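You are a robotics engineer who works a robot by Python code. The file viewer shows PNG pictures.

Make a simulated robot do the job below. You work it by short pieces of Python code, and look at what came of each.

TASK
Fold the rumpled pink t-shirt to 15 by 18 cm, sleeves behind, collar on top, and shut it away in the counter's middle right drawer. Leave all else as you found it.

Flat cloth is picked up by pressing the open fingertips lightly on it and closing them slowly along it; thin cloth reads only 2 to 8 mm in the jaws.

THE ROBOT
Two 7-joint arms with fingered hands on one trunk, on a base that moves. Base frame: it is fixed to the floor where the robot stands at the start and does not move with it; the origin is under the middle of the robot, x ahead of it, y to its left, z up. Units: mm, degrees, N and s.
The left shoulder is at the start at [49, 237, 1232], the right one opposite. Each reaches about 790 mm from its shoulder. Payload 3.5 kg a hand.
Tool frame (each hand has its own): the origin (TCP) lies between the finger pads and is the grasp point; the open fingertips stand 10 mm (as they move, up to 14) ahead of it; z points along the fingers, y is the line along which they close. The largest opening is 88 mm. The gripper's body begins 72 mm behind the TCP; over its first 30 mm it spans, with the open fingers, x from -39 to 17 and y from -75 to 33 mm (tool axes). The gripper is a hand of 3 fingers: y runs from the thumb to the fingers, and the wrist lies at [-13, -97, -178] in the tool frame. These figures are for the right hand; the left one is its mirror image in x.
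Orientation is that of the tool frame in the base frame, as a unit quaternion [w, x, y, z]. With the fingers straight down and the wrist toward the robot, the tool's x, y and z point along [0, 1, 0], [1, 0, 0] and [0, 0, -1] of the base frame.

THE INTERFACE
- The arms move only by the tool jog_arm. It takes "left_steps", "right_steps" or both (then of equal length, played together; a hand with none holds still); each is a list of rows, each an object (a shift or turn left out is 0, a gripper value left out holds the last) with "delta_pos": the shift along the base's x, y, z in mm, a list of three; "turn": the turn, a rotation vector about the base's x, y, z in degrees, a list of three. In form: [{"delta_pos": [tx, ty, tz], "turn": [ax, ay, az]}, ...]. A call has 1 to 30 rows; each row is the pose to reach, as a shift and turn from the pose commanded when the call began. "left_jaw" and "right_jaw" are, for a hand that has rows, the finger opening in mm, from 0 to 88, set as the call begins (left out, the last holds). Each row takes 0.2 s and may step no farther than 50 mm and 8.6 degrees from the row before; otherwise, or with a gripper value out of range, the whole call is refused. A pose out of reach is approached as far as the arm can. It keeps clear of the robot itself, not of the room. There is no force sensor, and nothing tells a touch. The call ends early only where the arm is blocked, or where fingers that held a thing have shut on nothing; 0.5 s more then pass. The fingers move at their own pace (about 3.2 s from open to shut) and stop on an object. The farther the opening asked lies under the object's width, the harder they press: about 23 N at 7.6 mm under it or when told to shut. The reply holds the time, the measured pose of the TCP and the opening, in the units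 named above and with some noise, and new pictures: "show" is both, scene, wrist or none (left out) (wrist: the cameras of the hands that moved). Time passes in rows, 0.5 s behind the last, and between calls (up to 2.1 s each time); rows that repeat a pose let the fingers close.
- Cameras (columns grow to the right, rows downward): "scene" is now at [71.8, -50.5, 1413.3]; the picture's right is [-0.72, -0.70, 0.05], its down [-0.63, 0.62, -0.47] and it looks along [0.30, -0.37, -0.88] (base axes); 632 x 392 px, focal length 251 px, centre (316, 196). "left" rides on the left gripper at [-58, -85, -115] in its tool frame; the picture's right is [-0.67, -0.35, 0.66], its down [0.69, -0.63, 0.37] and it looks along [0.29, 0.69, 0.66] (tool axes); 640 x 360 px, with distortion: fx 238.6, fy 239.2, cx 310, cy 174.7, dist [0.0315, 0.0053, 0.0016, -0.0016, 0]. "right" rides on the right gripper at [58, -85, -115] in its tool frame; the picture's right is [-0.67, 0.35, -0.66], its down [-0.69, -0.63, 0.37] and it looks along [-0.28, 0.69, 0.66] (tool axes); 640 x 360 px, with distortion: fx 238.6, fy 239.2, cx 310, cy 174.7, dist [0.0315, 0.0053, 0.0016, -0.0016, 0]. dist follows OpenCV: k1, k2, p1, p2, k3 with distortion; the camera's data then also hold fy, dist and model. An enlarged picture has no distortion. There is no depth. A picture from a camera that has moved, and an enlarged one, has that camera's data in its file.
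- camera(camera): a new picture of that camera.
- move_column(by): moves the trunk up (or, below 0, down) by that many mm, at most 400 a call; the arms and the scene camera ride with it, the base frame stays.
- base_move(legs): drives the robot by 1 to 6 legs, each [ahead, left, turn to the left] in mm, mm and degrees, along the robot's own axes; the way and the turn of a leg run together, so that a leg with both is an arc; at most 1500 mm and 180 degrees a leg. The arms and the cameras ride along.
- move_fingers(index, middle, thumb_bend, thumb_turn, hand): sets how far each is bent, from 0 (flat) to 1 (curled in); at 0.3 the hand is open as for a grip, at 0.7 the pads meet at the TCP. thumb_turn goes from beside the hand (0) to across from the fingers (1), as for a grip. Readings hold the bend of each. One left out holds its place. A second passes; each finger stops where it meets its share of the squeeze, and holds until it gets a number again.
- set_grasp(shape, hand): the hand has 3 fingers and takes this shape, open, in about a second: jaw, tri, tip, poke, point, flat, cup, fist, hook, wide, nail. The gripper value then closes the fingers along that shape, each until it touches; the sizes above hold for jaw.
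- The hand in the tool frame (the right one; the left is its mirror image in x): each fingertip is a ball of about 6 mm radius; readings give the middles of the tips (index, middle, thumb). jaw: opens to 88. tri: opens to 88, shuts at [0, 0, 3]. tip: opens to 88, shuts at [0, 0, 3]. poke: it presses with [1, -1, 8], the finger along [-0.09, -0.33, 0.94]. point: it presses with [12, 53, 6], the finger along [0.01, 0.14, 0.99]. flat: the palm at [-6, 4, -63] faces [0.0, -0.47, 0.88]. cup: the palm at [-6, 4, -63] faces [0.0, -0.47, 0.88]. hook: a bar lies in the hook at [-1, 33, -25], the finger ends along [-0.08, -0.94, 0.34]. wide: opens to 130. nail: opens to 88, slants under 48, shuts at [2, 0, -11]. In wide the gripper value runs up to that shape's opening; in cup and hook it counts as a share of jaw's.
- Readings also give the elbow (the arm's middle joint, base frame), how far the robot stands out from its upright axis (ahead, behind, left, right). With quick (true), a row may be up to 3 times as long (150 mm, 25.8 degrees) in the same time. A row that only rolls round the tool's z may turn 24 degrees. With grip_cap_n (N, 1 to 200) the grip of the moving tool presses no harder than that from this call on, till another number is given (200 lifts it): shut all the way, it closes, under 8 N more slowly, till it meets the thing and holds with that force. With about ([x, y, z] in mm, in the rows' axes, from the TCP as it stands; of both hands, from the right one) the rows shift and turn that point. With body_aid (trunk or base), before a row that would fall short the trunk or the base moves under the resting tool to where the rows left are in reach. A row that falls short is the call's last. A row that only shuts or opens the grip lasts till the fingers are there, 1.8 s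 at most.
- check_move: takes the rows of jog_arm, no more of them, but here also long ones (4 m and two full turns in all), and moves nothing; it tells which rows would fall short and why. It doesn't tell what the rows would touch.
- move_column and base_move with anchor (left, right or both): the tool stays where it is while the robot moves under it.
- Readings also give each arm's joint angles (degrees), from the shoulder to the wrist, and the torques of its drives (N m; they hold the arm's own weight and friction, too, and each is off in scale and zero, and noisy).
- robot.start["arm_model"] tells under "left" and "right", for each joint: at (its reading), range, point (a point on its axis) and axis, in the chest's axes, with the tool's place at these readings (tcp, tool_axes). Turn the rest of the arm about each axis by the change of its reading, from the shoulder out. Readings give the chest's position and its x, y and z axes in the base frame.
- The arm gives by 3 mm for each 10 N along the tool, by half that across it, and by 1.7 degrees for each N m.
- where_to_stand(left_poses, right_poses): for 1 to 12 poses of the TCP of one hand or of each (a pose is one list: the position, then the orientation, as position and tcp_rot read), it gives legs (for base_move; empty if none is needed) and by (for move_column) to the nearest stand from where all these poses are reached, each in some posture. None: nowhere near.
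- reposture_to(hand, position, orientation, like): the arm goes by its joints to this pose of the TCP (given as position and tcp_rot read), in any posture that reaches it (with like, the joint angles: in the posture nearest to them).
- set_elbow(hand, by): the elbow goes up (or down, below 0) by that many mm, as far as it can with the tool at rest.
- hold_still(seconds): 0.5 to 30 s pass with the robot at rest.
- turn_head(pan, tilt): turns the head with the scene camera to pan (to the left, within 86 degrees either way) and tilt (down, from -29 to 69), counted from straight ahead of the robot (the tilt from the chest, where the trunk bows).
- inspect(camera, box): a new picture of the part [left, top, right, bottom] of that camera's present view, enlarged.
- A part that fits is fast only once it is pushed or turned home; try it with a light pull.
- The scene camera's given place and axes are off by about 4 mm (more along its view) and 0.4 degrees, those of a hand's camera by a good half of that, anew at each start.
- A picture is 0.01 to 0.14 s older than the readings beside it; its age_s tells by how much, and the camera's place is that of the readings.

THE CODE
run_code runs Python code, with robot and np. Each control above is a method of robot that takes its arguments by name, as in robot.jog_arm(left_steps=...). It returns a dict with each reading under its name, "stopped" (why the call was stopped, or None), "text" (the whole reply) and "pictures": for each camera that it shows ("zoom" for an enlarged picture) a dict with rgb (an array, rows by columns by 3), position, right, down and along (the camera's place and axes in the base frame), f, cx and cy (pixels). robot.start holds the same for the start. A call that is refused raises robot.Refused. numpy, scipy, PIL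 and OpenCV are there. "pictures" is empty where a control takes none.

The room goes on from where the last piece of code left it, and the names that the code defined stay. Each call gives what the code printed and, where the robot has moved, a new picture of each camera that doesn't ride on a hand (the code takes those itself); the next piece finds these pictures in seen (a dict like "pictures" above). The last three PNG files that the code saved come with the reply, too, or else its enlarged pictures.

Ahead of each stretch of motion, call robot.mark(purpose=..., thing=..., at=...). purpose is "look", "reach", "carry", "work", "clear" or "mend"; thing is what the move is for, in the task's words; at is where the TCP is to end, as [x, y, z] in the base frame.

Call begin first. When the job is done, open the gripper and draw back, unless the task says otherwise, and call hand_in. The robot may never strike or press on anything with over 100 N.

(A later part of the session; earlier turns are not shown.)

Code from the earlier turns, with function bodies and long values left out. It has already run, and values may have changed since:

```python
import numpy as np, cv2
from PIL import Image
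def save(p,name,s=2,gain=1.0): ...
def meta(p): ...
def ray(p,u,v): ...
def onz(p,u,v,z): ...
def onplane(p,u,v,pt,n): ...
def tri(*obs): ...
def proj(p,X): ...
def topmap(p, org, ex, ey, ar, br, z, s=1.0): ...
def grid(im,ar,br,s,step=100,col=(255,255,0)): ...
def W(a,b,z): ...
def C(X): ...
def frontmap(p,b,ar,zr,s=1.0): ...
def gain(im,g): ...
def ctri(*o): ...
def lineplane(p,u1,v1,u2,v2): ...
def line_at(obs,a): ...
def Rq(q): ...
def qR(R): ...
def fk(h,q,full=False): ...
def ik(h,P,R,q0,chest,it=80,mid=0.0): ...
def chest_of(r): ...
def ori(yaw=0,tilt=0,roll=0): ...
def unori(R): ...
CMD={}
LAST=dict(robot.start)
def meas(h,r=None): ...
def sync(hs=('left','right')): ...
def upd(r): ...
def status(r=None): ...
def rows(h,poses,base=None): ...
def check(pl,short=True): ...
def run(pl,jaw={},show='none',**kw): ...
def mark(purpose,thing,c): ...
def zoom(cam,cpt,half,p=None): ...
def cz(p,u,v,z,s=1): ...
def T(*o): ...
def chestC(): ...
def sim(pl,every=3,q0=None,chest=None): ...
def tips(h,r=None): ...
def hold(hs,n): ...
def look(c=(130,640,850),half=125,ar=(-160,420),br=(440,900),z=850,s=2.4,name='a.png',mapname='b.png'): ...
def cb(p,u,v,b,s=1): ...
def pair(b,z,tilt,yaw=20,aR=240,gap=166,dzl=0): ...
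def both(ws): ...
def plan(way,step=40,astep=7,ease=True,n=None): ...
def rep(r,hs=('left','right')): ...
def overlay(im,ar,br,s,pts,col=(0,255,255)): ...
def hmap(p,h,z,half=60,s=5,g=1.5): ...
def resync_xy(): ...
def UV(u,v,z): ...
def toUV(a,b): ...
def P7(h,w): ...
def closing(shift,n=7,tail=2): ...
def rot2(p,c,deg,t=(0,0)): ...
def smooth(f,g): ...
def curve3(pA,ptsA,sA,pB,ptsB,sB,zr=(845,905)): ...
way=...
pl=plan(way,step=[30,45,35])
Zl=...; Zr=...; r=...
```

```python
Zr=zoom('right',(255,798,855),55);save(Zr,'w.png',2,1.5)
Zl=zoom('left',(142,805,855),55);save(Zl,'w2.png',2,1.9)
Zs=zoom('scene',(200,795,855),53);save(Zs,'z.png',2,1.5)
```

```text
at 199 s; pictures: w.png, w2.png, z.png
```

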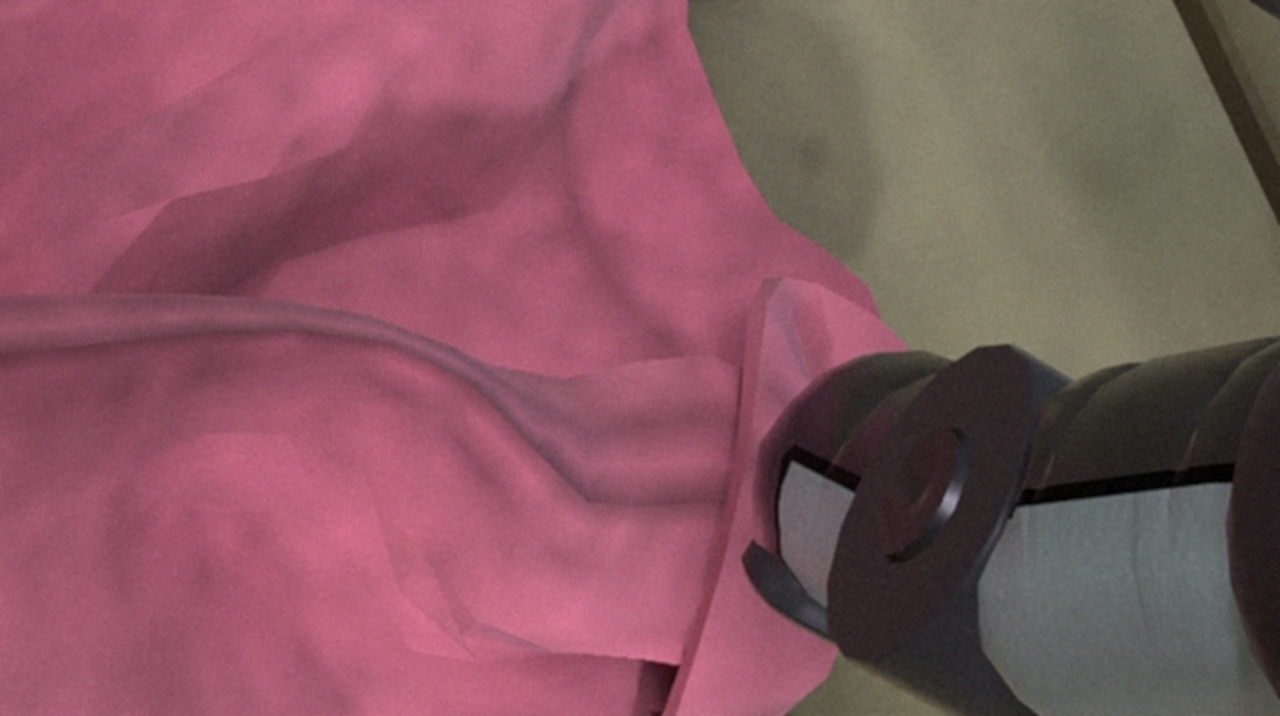

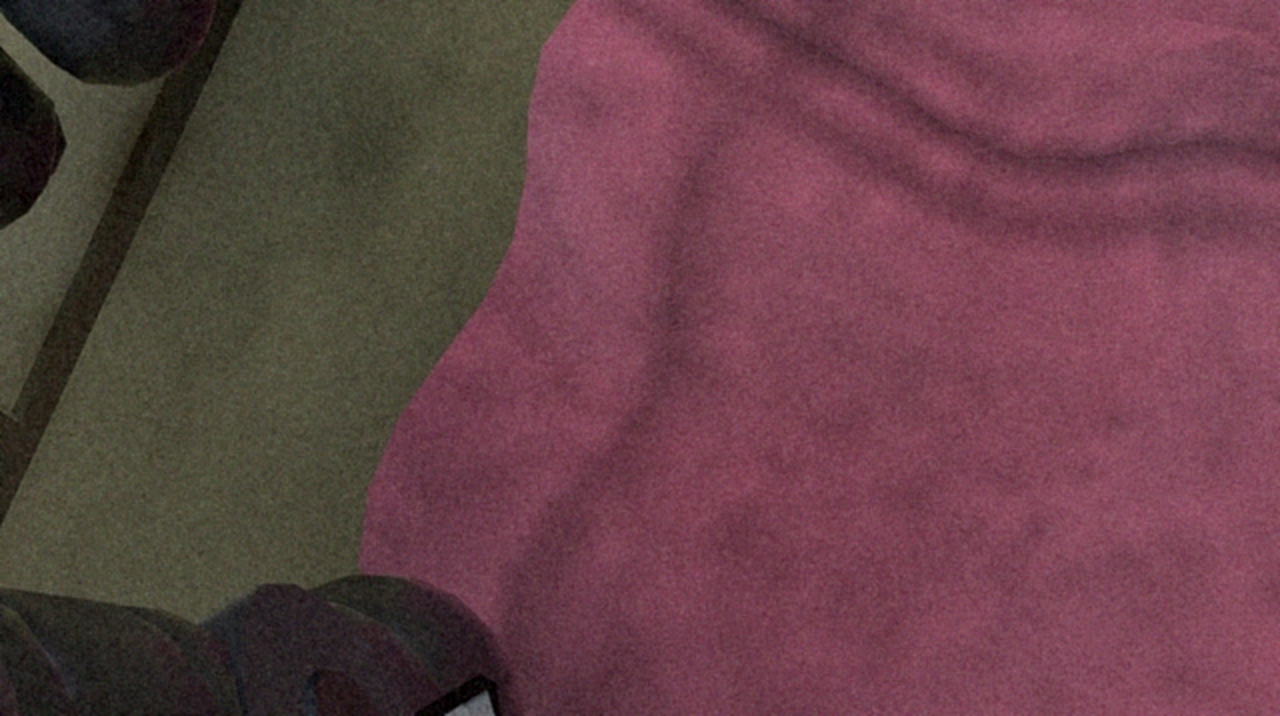

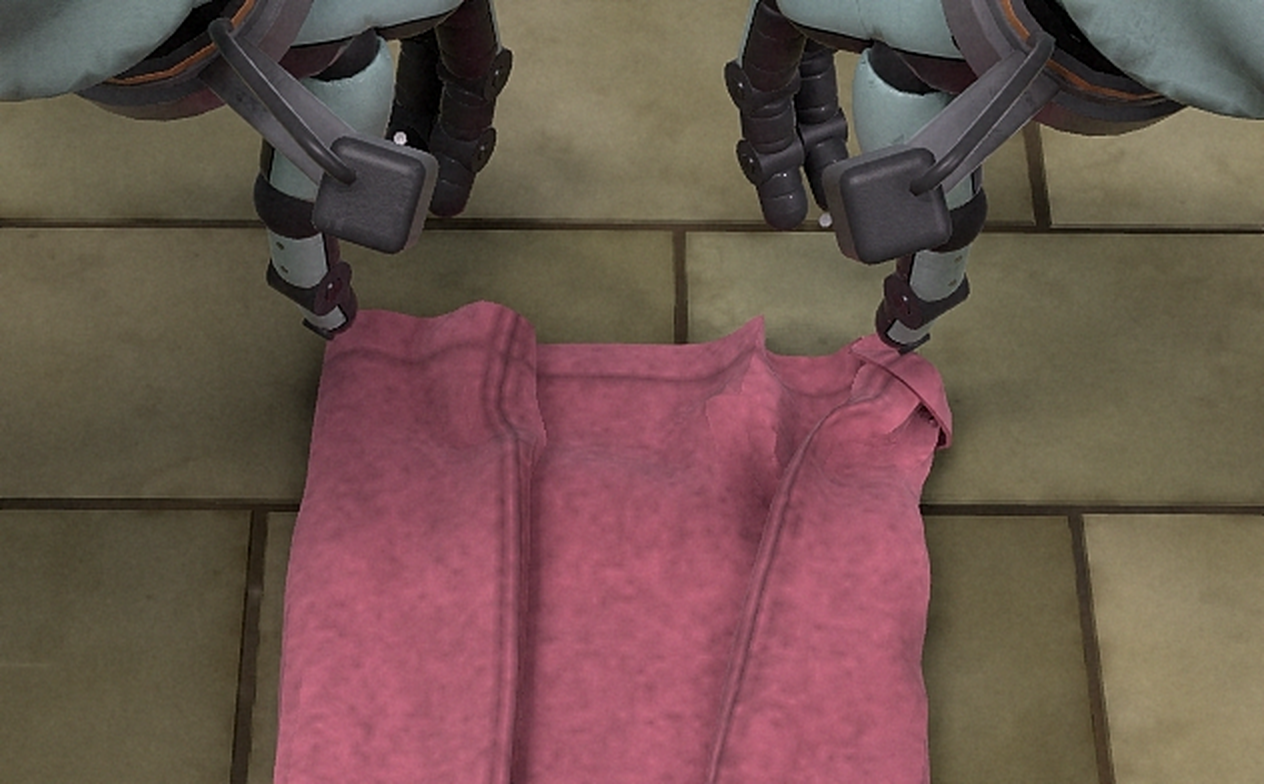

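```python
way={'left':[((143,809,872),ori(-24)),((143,809,853.8),ori(-24))],
     'right':[((249,804,872),ori(24)),((249,804,853.8),ori(24))]}
pl=plan(way,step=[18,9])
for h in pl: pl[h]+=[pl[h][-1]]
mark('reach','hem corners of the t-shirt',(249,804,854))
if check(pl):
    r=run(pl);status(r);print(tips('left'),tips('right'))
    mark('work','pinch the hem corners',(253,792,854))
    r=run(closing({'left':(-5,-12,0),'right':(4,-12,0)}),{'left':0,'right':0});status(r)
    print(LAST['left_fingertips'],LAST['right_fingertips'])
    Zr=zoom('right',(253,792,855),70);save(Zr,'w.png',2,1.5)
    Zl=zoom('left',(138,797,855),70);save(Zl,'w2.png',2,1.9)
    Zs=zoom('scene',(195,760,855),70);save(Zs,'z.png',2,1.5)
```

```text
6 rows: every row is in reach
left [142.2 808.2 856.8] [-24.2  -0.3  -0.1] err [-0.8 -0.8  3. ] grip 33.4 q [77, 23, -89, 53, 76, -40, 47] elbow [ -76.  520. 1150.]
right [248.  803.6 858. ] [24.2 -0.2 -0. ] err [-1.  -0.4  4.2] grip 34.6 q [56, 21, -46, 60, 56, -61, 35] elbow [ 460.  482. 1066.]
t 200.4 base [185. 180.] 0.5 chest [ 182.  174. 1223.] travel [-298.0, 156.0]
[[155.8 826.3 854. ]
 [142.8 833.  853.4]
 [132.3 786.8 853.8]] [[234.8 822.6 854.8]
 [246.7 828.  854.6]
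 [258.4 783.3 856. ]]
left [137.6 796.  857.4] [-24.2  -0.   -0.1] err [-0.4 -1.   3.6] grip 0.0 q [77, 26, -91, 59, 72, -39, 53] elbow [ -91.  520. 1157.]
right [252.  791.2 857.8] [24.2  0.1  0.1] err [-1.  -0.8  4. ] grip 0.0 q [54, 22, -46, 65, 55, -63, 37] elbow [ 473.  475. 1059.]
t 202.7 base [185. 180.] 0.5 chest [ 182.  173. 1223.] travel [-298.0, 156.0]
[[-6.0, 1.8, 3.4], [8.9, 1.5, 3.9], [0.1, -7.9, 2.3]] [[3.9, -3.3, 1.1], [-11.0, 2.1, 2.4], [-3.1, -4.7, 1.5]]
at 203 s; pictures: scene, w.png, w2.png, z.png
```

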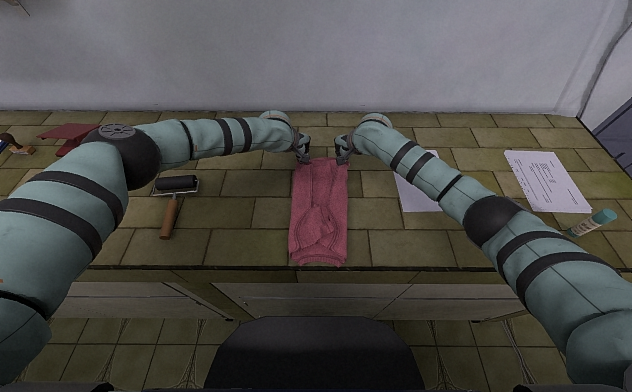

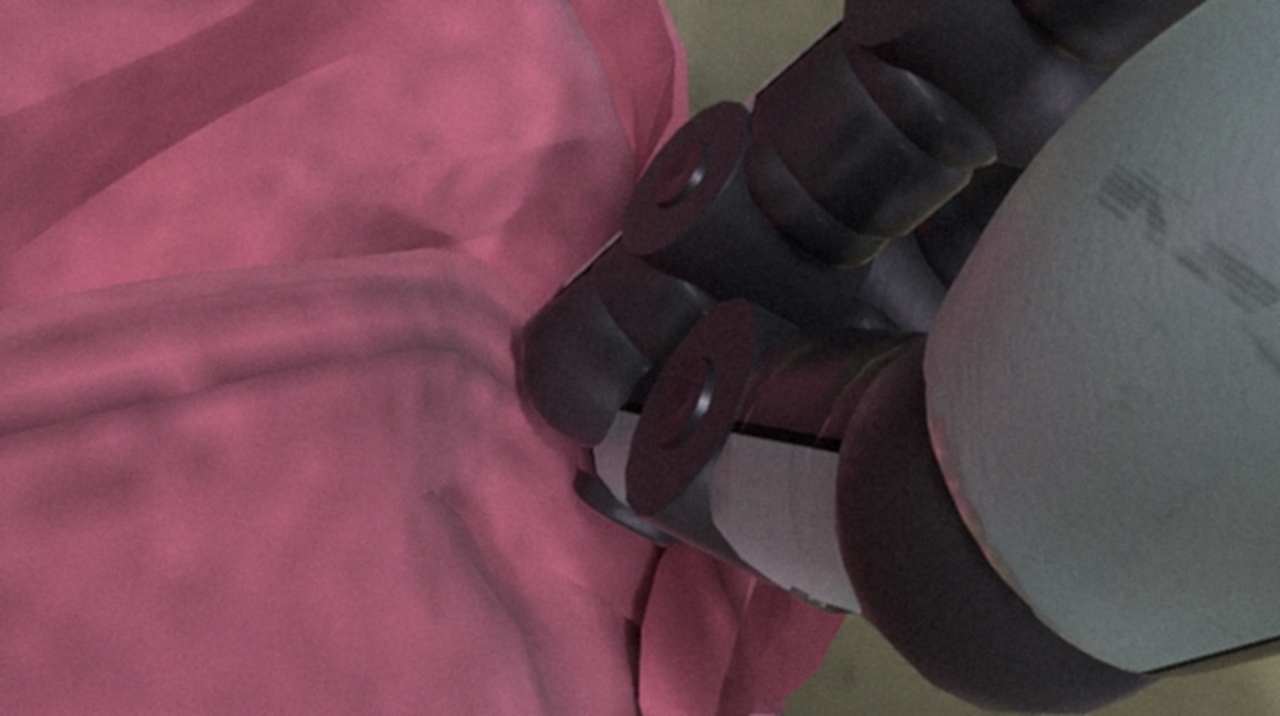

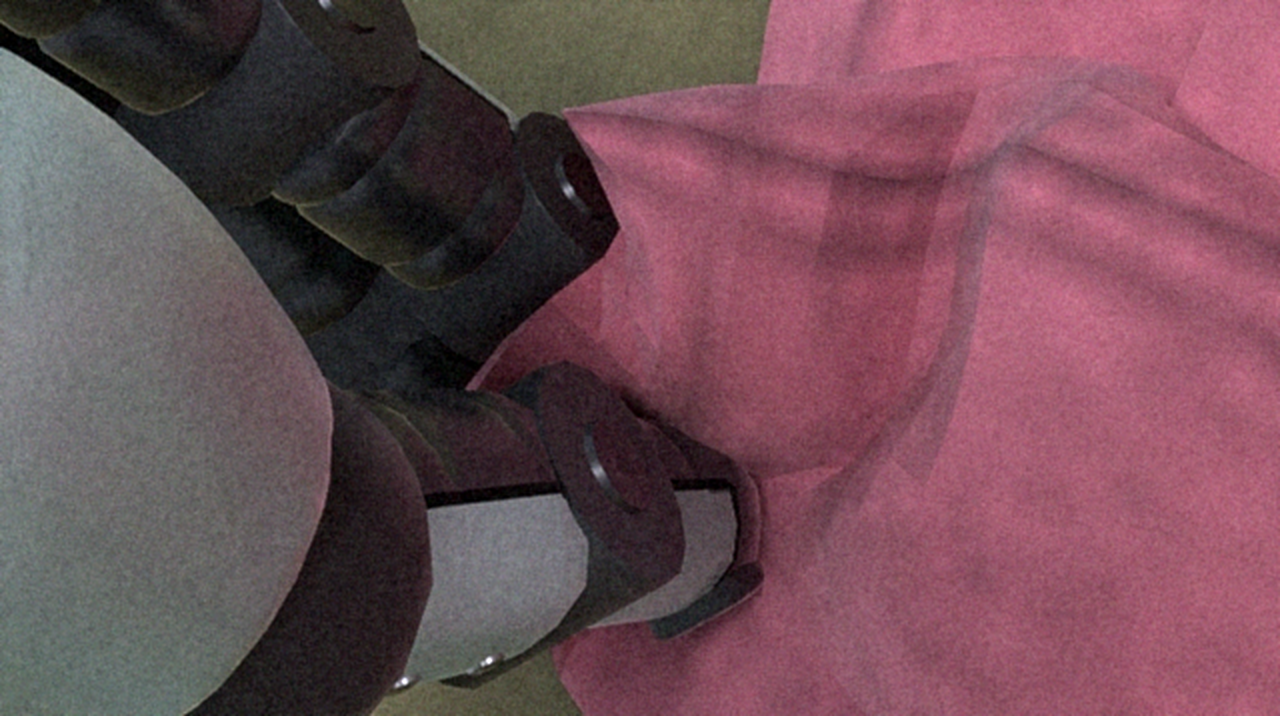

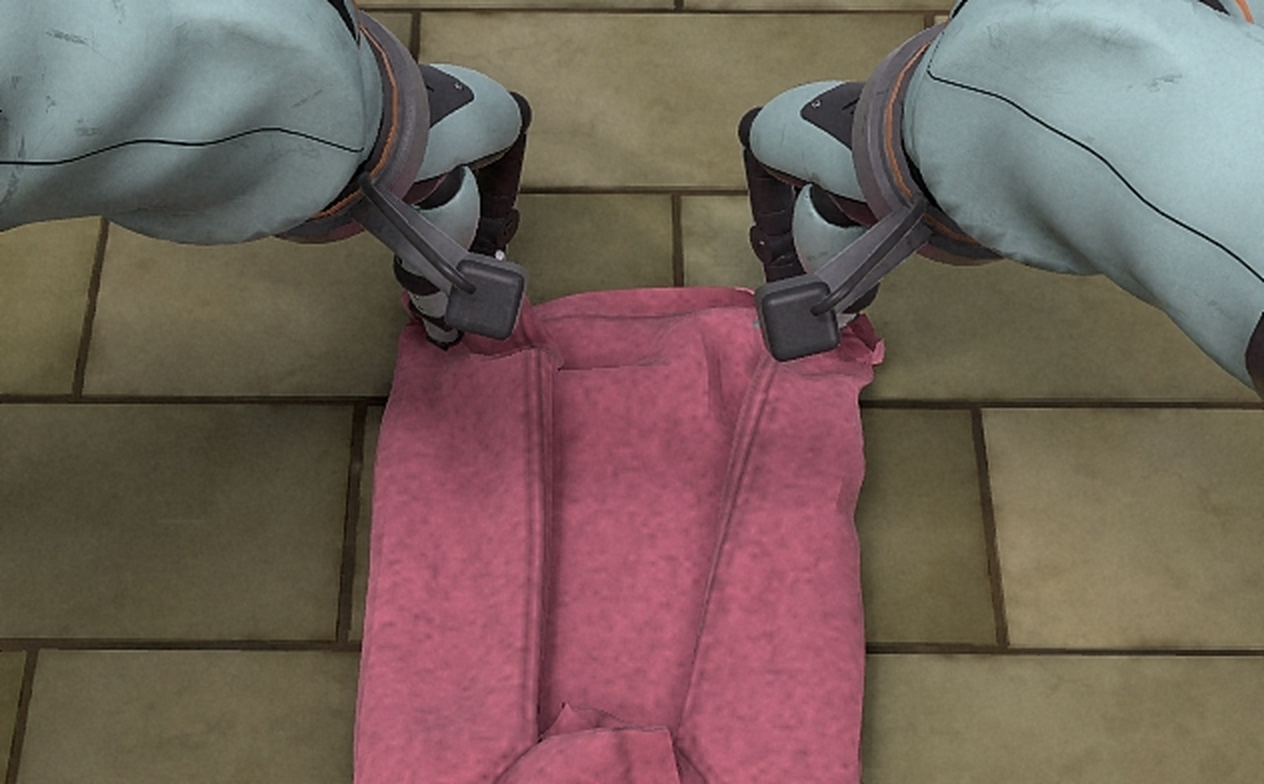

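```python
way={'left':[((138,792,878),ori(-24,2)),((138,778,905),ori(-24,6))],
     'right':[((252,787,878),ori(24,2)),((251,774,905),ori(24,6))]}
pl=plan(way,step=[12,15])
mark('work','fold the hem of the t-shirt up to the shoulders',(238,505,885))
r=run(pl);status(r)
print(LAST['left_fingertips'],LAST['right_fingertips'])
Zr=zoom('right',(240,780,890),130);save(Zr,'w.png',2,1.5)
Zl=zoom('left',(150,782,890),130);save(Zl,'w2.png',2,1.9)
Zs=zoom('scene',(195,730,870),80);save(Zs,'z.png',2,1.5)
```

```text
left [137.2 777.3 905.2] [-24.    5.8   0. ] err [-0.8 -0.7  0.2] grip 0.0 q [79, 35, -89, 79, 57, -45, 73] elbow [-137.  516. 1181.]
right [250.3 774.2 905. ] [23.7  6.1  0.1] err [-0.7  0.2  0. ] grip 0.0 q [50, 28, -43, 82, 51, -69, 47] elbow [ 505.  461. 1053.]
t 204.7 base [185. 180.] 0.5 chest [ 182.  176. 1223.] travel [-298.0, 156.0]
[[-6.0, 1.8, 3.4], [8.9, 1.5, 3.9], [0.1, -7.9, 2.3]] [[4.8, -5.0, 0.5], [-8.4, 2.5, 3.1], [-1.7, -3.6, 0.6]]
at 205 s; pictures: scene, w.png, w2.png, z.png
```

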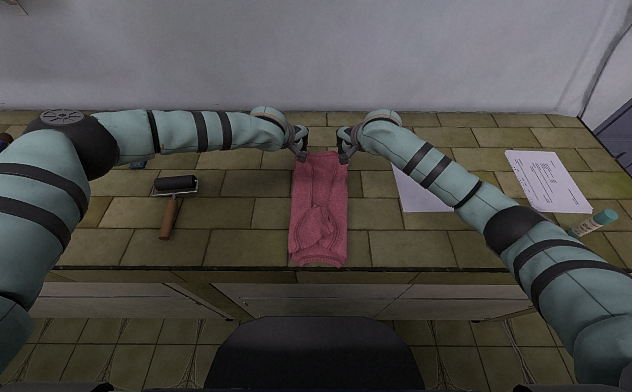

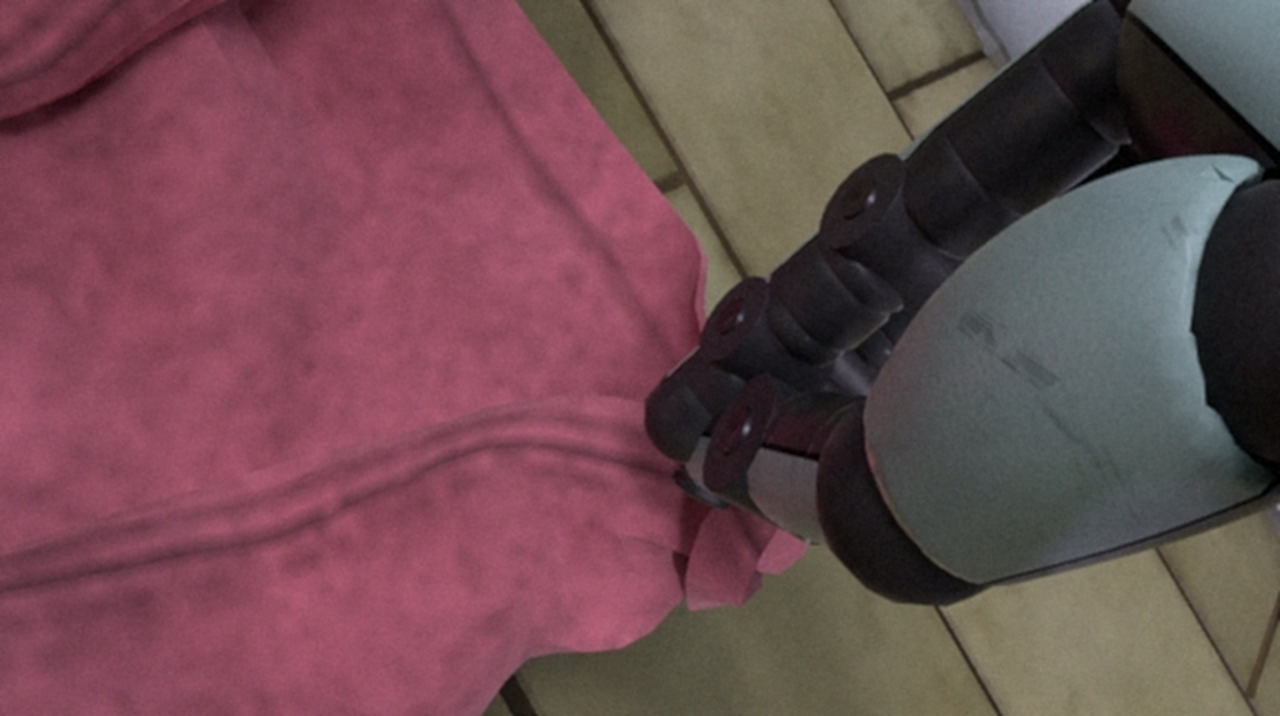

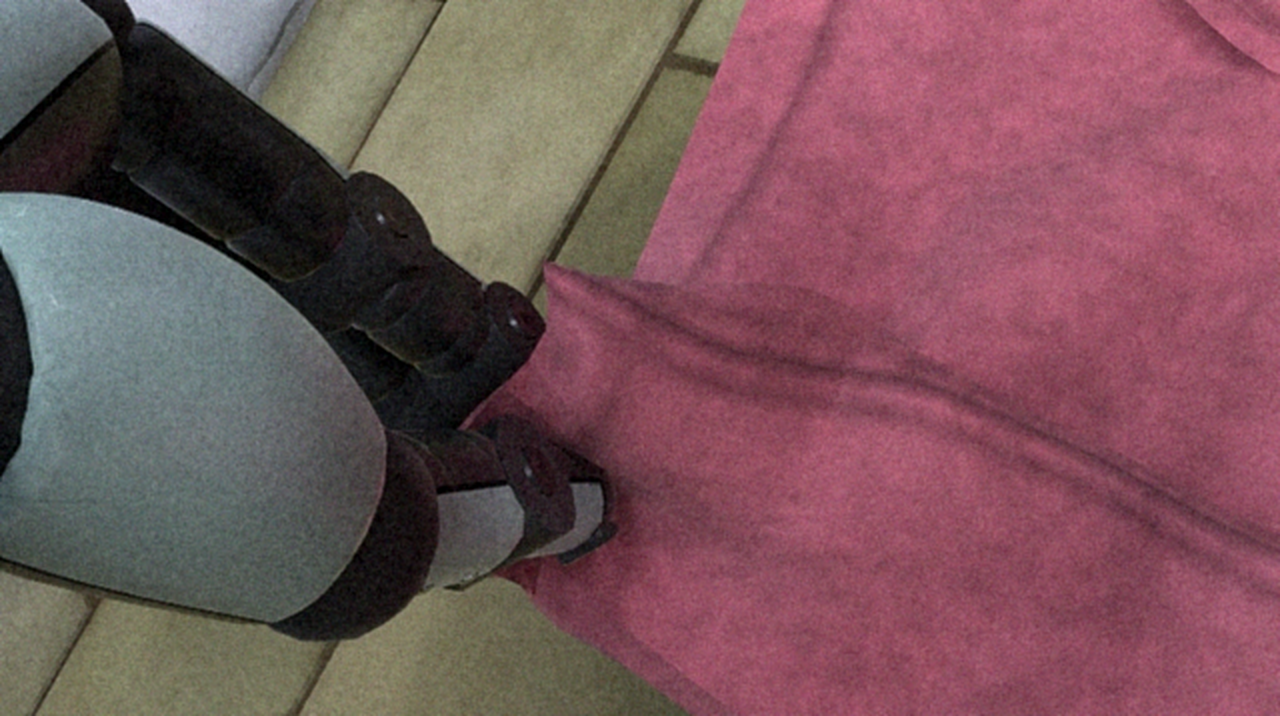

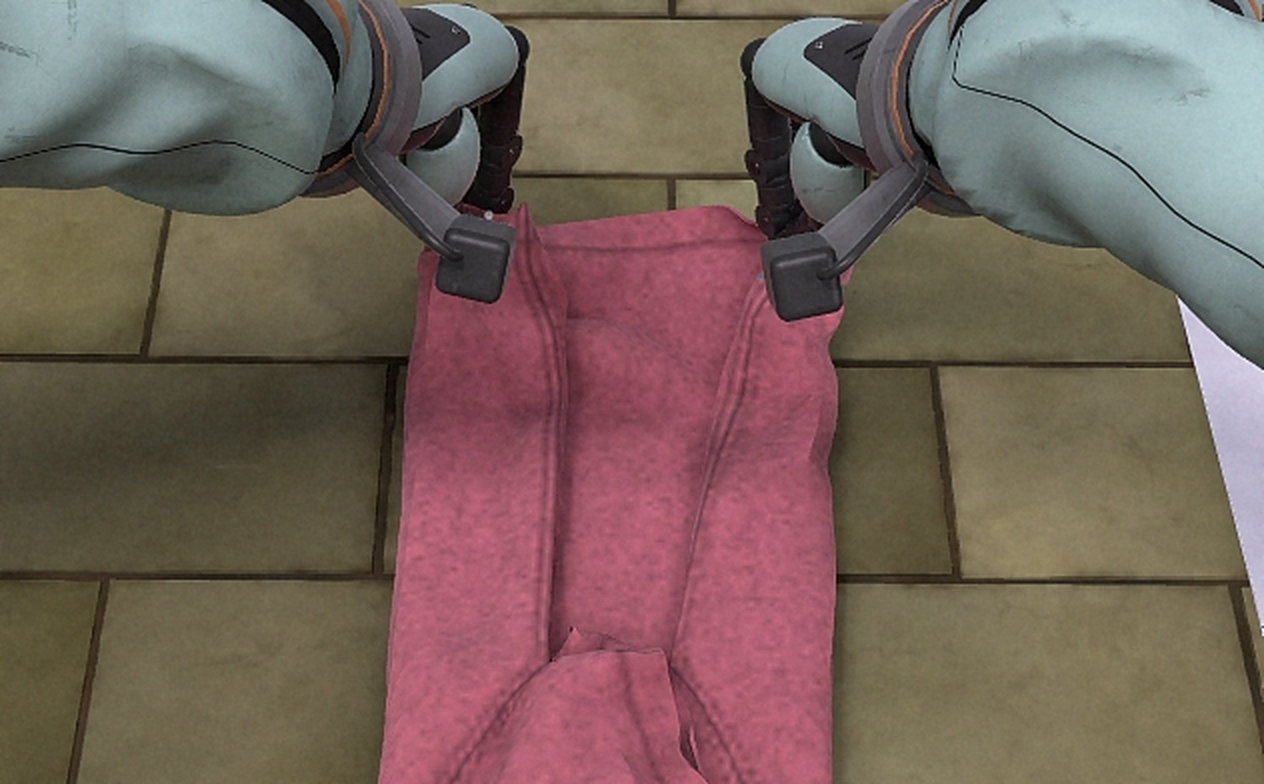

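```python
for h in ('left','right'): print([ (j['range']) for j in robot.start['arm_model'][h]['joints']] if 'joints' in robot.start['arm_model'][h] else list(robot.start['arm_model'][h])[:3])
def hemway(y1=24,t=(14,24,32,36),bend=512):
    return {'left':[((137,735,945),ori(-y1,t[0])),((135,650,968),ori(-y1-2,t[1])),((133,565,942),ori(-y1-5,t[2])),((131,bend,896),ori(-y1-8,t[3]))],
            'right':[((248,732,945),ori(y1,t[0])),((243,647,968),ori(y1+2,t[1])),((238,562,942),ori(y1+5,t[2])),((236,bend-2,896),ori(y1+8,t[3]))]}
pl=plan(hemway(),step=[24,28,26,18])
sim(pl,3);check(pl)
```

```text
['at', 'range', 'point']
['at', 'range', 'point']
left 0 [138. 772. 913.] [-24.   7.   0.] e0 [78, 36, -87, 82, 54, -47, 75] elb [-144.  517. 1177.] wr [  78.  669. 1077.]
left 3 [136. 711. 955.] [-25.  17.  -0.] e0 [69, 46, -79, 107, 37, -61, 92] elb [-199.  489. 1161.] wr [  64.  585. 1097.]
left 6 [134. 627. 965.] [-27.  26.  -0.] e0 [56, 50, -74, 127, 20, -73, 100] elb [-234.  447. 1115.] wr [  49.  485. 1083.]
left 9 [133. 557. 938.] [-29.  32.  -0.] e0 [40, 50, -76, 135, -2, -74, 100] elb [-251.  391. 1060.] wr [  35.  409. 1036.]
left 12 [131. 516. 902.] [-32.  36.  -0.] e0 [29, 49, -79, 133, -21, -67, 101] elb [-259.  343. 1030.] wr [ 25. 367. 990.]
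left 13 [131. 512. 896.] [-32.  36.   0.] e0 [27, 49, -78, 132, -24, -65, 100] elb [-259.  335. 1026.] wr [ 23. 364. 983.]
right 0 [251. 768. 913.] [24.  7.  0.] e0 [49, 29, -43, 85, 50, -69, 48] elb [ 511.  460. 1050.] wr [ 310.  665. 1077.]
right 3 [247. 708. 955.] [25. 17.  0.] e0 [39, 34, -41, 109, 40, -74, 59] elb [ 547.  421. 1028.] wr [ 318.  582. 1097.]
right 6 [242. 624. 965.] [27. 26.  0.] e0 [26, 36, -42, 129, 25, -74, 63] elb [570. 357. 995.] wr [ 327.  482. 1083.]
right 9 [238. 554. 938.] [29. 32.  0.] e0 [10, 37, -47, 135, 3, -61, 62] elb [585. 277. 973.] wr [ 336.  406. 1036.]
right 12 [236. 513. 902.] [32. 36.  0.] e0 [0, 38, -50, 133, -16, -47, 63] elb [590. 221. 971.] wr [342. 365. 990.]
right 13 [236. 510. 896.] [32. 36.  0.] e0 [-1, 38, -51, 132, -18, -44, 63] elb [590. 214. 970.] wr [344. 362. 983.]
14 rows: every row is in reach
at 205 s; pictures: scene
```

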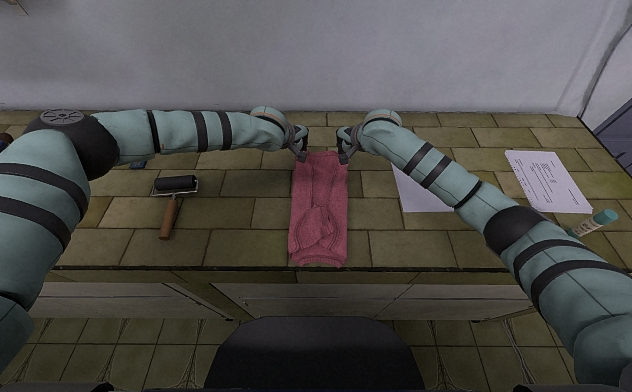

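```python
mark('work','fold the hem of the t-shirt up to the shoulders',(236,510,896))
r=run(pl);status(r)
print(LAST['left_fingertips'],LAST['right_fingertips'])
Z=look((185,570,860),110,(40,330),(420,720),860,3,'z.png','m.png')
Zr=zoom('right',(200,505,870),170);save(Zr,'w.png',2,1.5)
```

```text
left [131.  512.4 895.7] [-32.1  36.2  -0. ] err [ 0.   0.4 -0.3] grip 0.0 q [41, 50, -92, 132, -22, -75, 115] elbow [-253.  384. 1060.]
right [235.6 509.5 896.2] [32.3 35.7 -0.1] err [-0.4 -0.5  0.2] grip 0.0 q [0, 39, -51, 133, -17, -45, 64] elbow [592. 218. 971.]
t 208.6 base [185. 180.] 0.5 chest [ 182.  173. 1222.] travel [-298.0, 156.0]
[[-6.0, 1.8, 3.4], [8.9, 1.5, 3.9], [1.0, -8.5, 3.0]] [[4.8, -4.8, 0.5], [-8.4, 2.5, 3.1], [-2.7, -2.3, 1.0]]
at 209 s; pictures: scene, z.png, m.png, w.png
```

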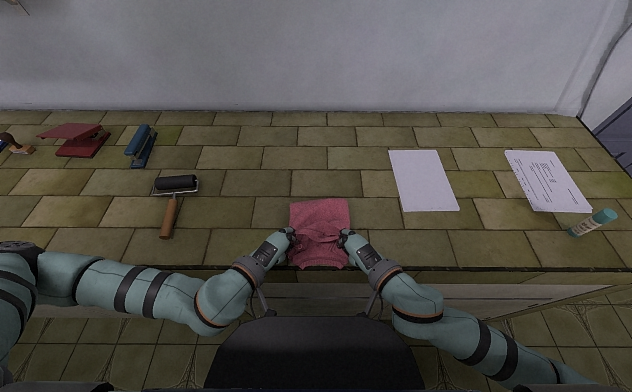

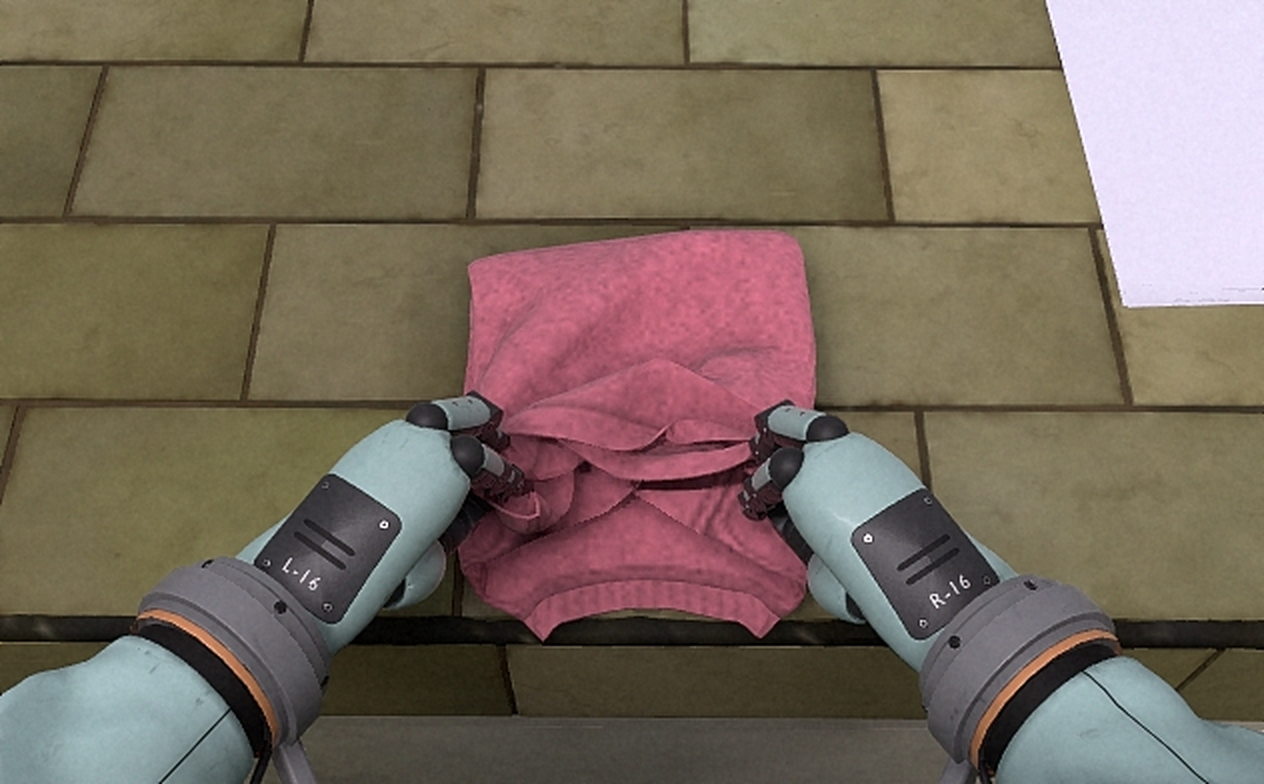

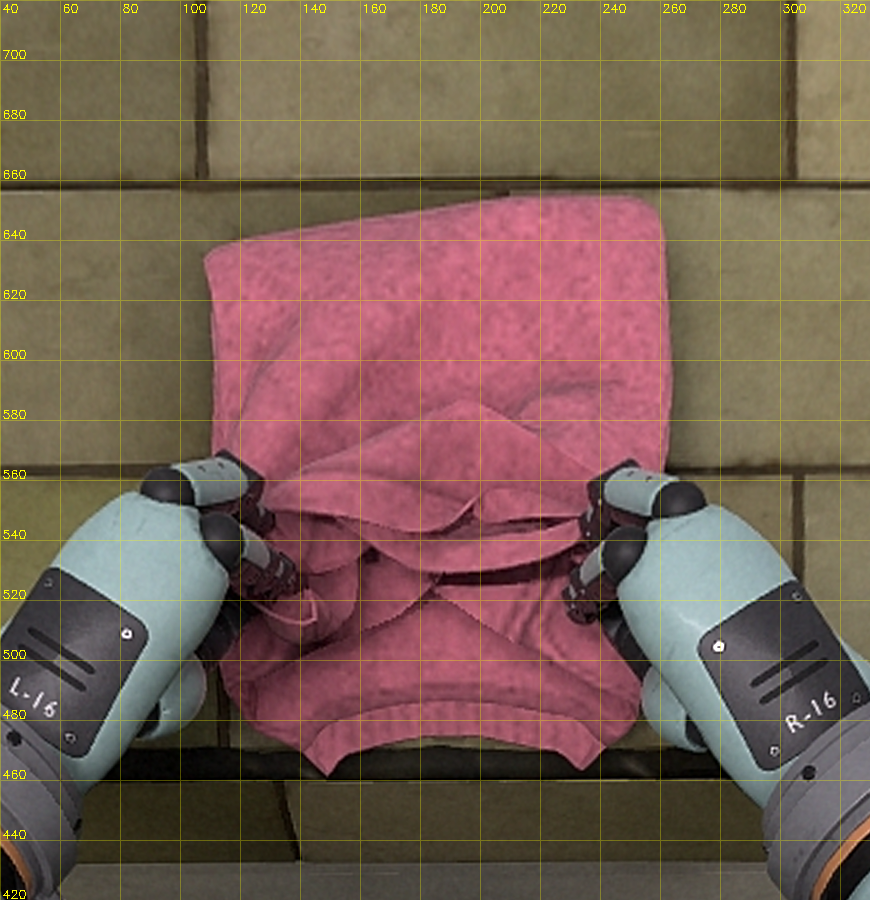

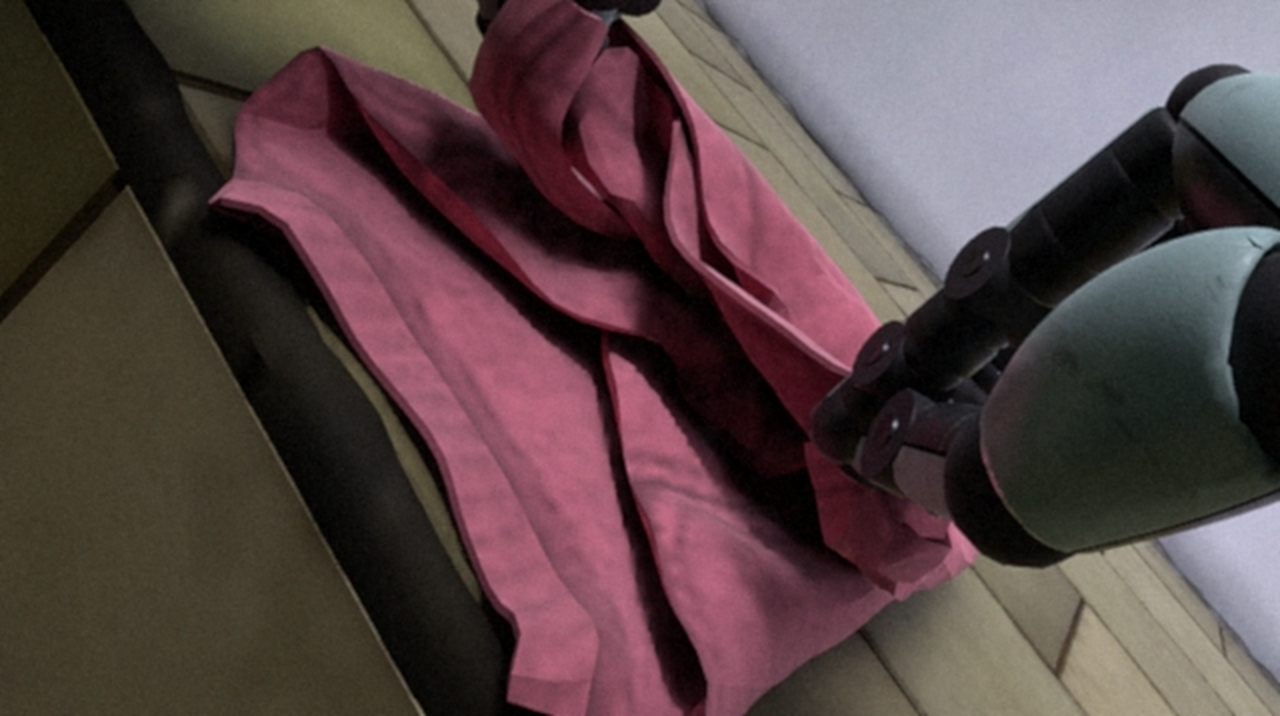

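```python
mark('work','fold the hem of the t-shirt up to the shoulders',(243,490,888))
pl=plan({'left':[((124,509,888),ori(-30,38))],'right':[((243,490,888),ori(26,38))]},step=7)
if check(pl):
    r=run(pl);status(r)
    Z=look((185,570,860),110,(40,330),(420,720),860,3,'z.png','m.png')
    Zr=zoom('right',(200,505,870),170);save(Zr,'w.png',2,1.5)
```

```text
5 rows: every row is in reach
left [123.5 508.5 888. ] [-30.   37.9  -0.3] err [-0.5 -0.5  0. ] grip 0.0 q [37, 50, -92, 131, -27, -76, 117] elbow [-256.  371. 1051.]
right [242.4 489.1 888.6] [25.9 38.   0.1] err [-0.6 -0.9  0.6] grip 0.0 q [-10, 34, -50, 132, -32, -43, 67] elbow [571. 162. 962.]
t 210.3 base [185. 180.] 0.5 chest [ 182.  173. 1222.] travel [-298.0, 156.0]
at 210 s; pictures: scene, z.png, m.png, w.png
```

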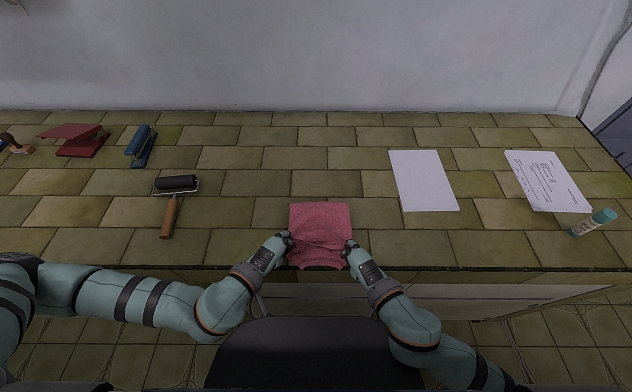

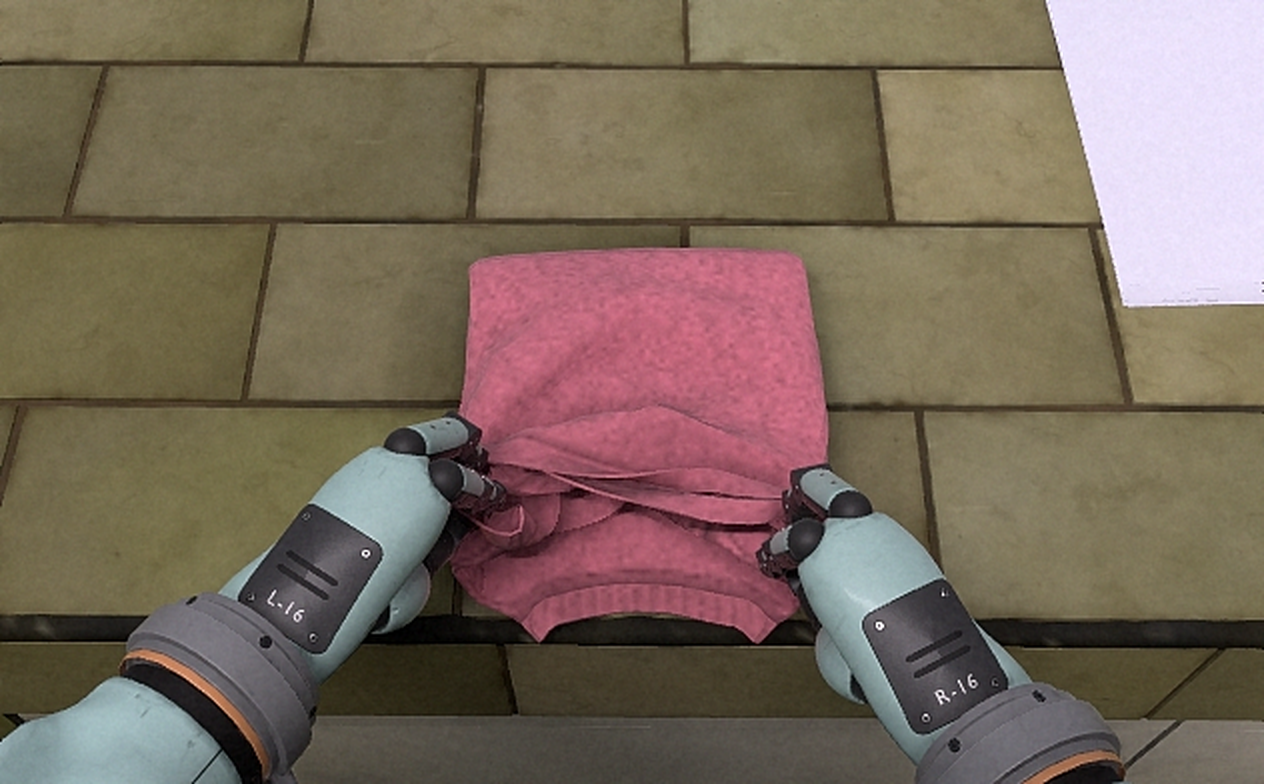

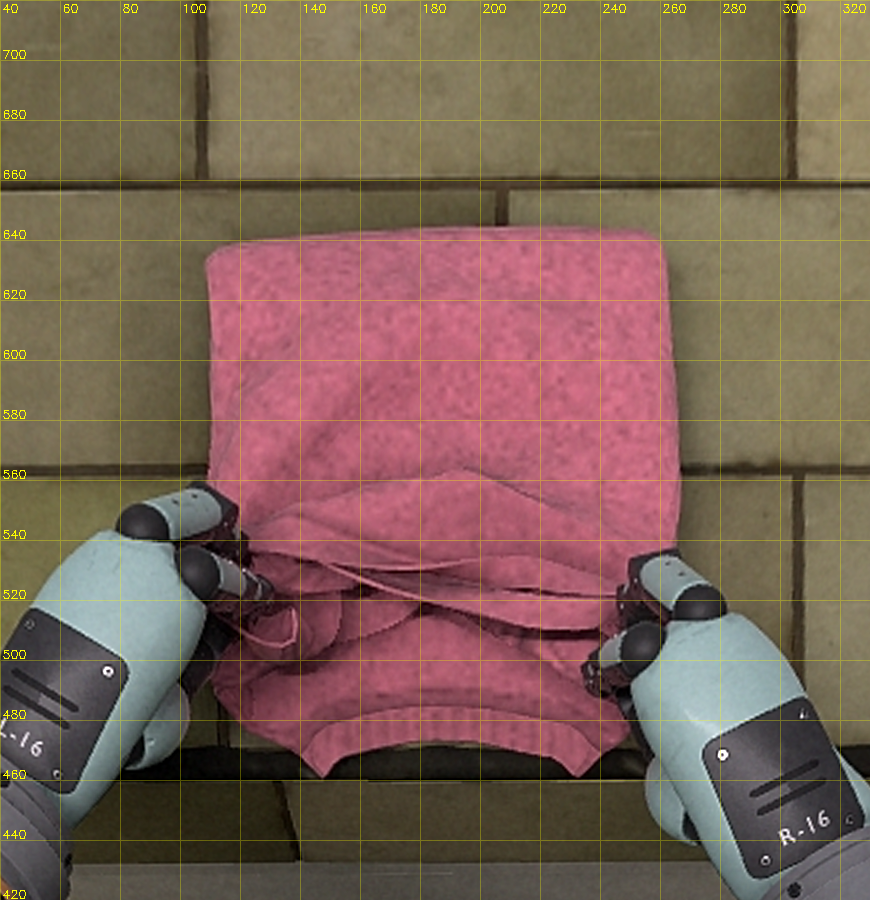

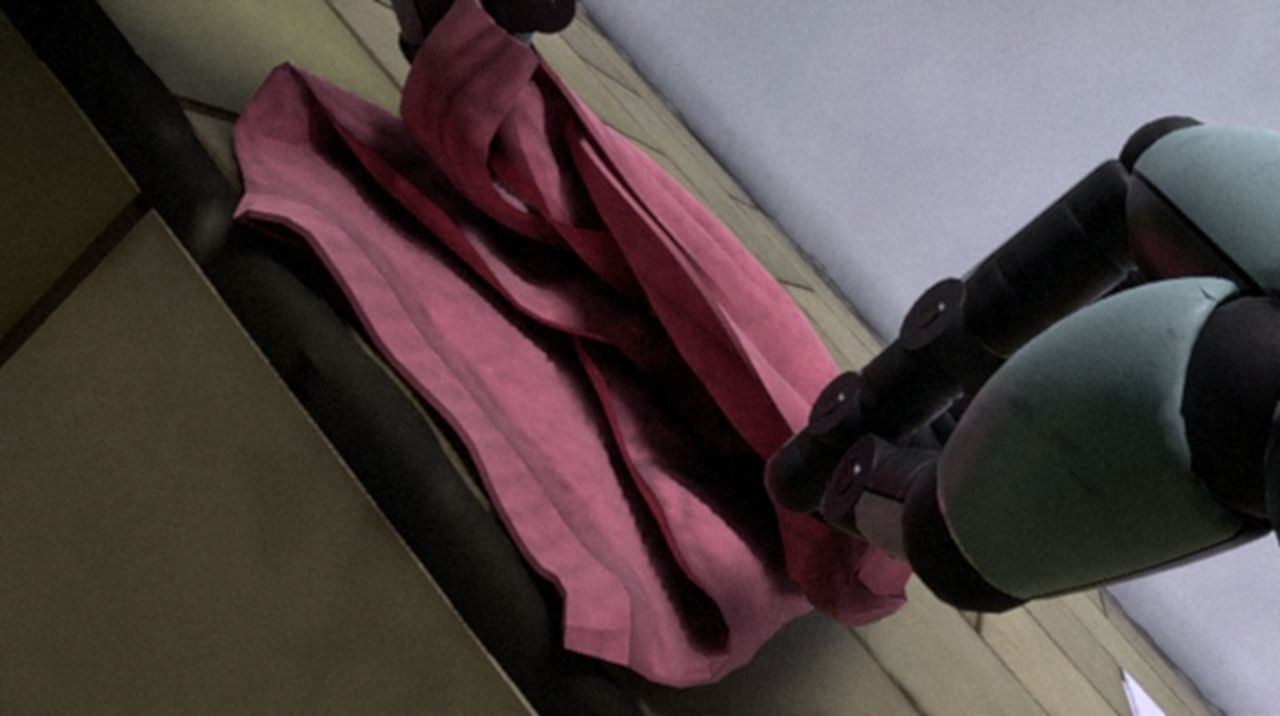

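```python
mark('clear','let go of the hem of the t-shirt',(252,462,893))
pl={}
for h,sg in (('left',-1),('right',1)):
    p0,R0=CMD[h]
    offs=[(0.5,-2,-2),(1,-6,-2),(2,-10,-1),(4,-15,0),(6,-21,2),(8,-27,4)]
    pl[h]=[(p0+np.array([sg*o[0]*(0.6 if h=='right' else 1),o[1],o[2]]),R0) for o in offs]
if check(pl):
    r=run(pl,{'left':28,'right':28});status(r);print(tips('left'),tips('right'))
    Z=look((185,560,860),100,(40,330),(420,720),860,3,'z.png',None)
    Zr=zoom('right',(210,495,870),170);save(Zr,'w.png',2,1.5)
    Zl=zoom('left',(160,500,870),170);save(Zl,'w2.png',2,1.9)
```

```text
6 rows: every row is in reach
left [115.3 481.2 892.7] [-30.   37.9  -0.3] err [-0.7 -0.8  0.7] grip 28.5 q [35, 52, -94, 135, -29, -79, 117] elbow [-264.  356. 1049.]
right [247.7 462.  892.3] [25.9 38.   0.1] err [-0.1 -1.   0.3] grip 26.6 q [-14, 35, -51, 135, -37, -42, 68] elbow [578. 137. 973.]
t 212.1 base [185. 180.] 0.5 chest [ 182.  173. 1223.] travel [-298.0, 156.0]
[[128.1 494.7 902.4]
 [116.3 500.4 902.1]
 [108.1 468.  878.7]] [[235.3 474.7 902.1]
 [247.9 481.9 901.6]
 [254.1 449.7 877. ]]
at 212 s; pictures: scene, z.png, w.png, w2.png
```

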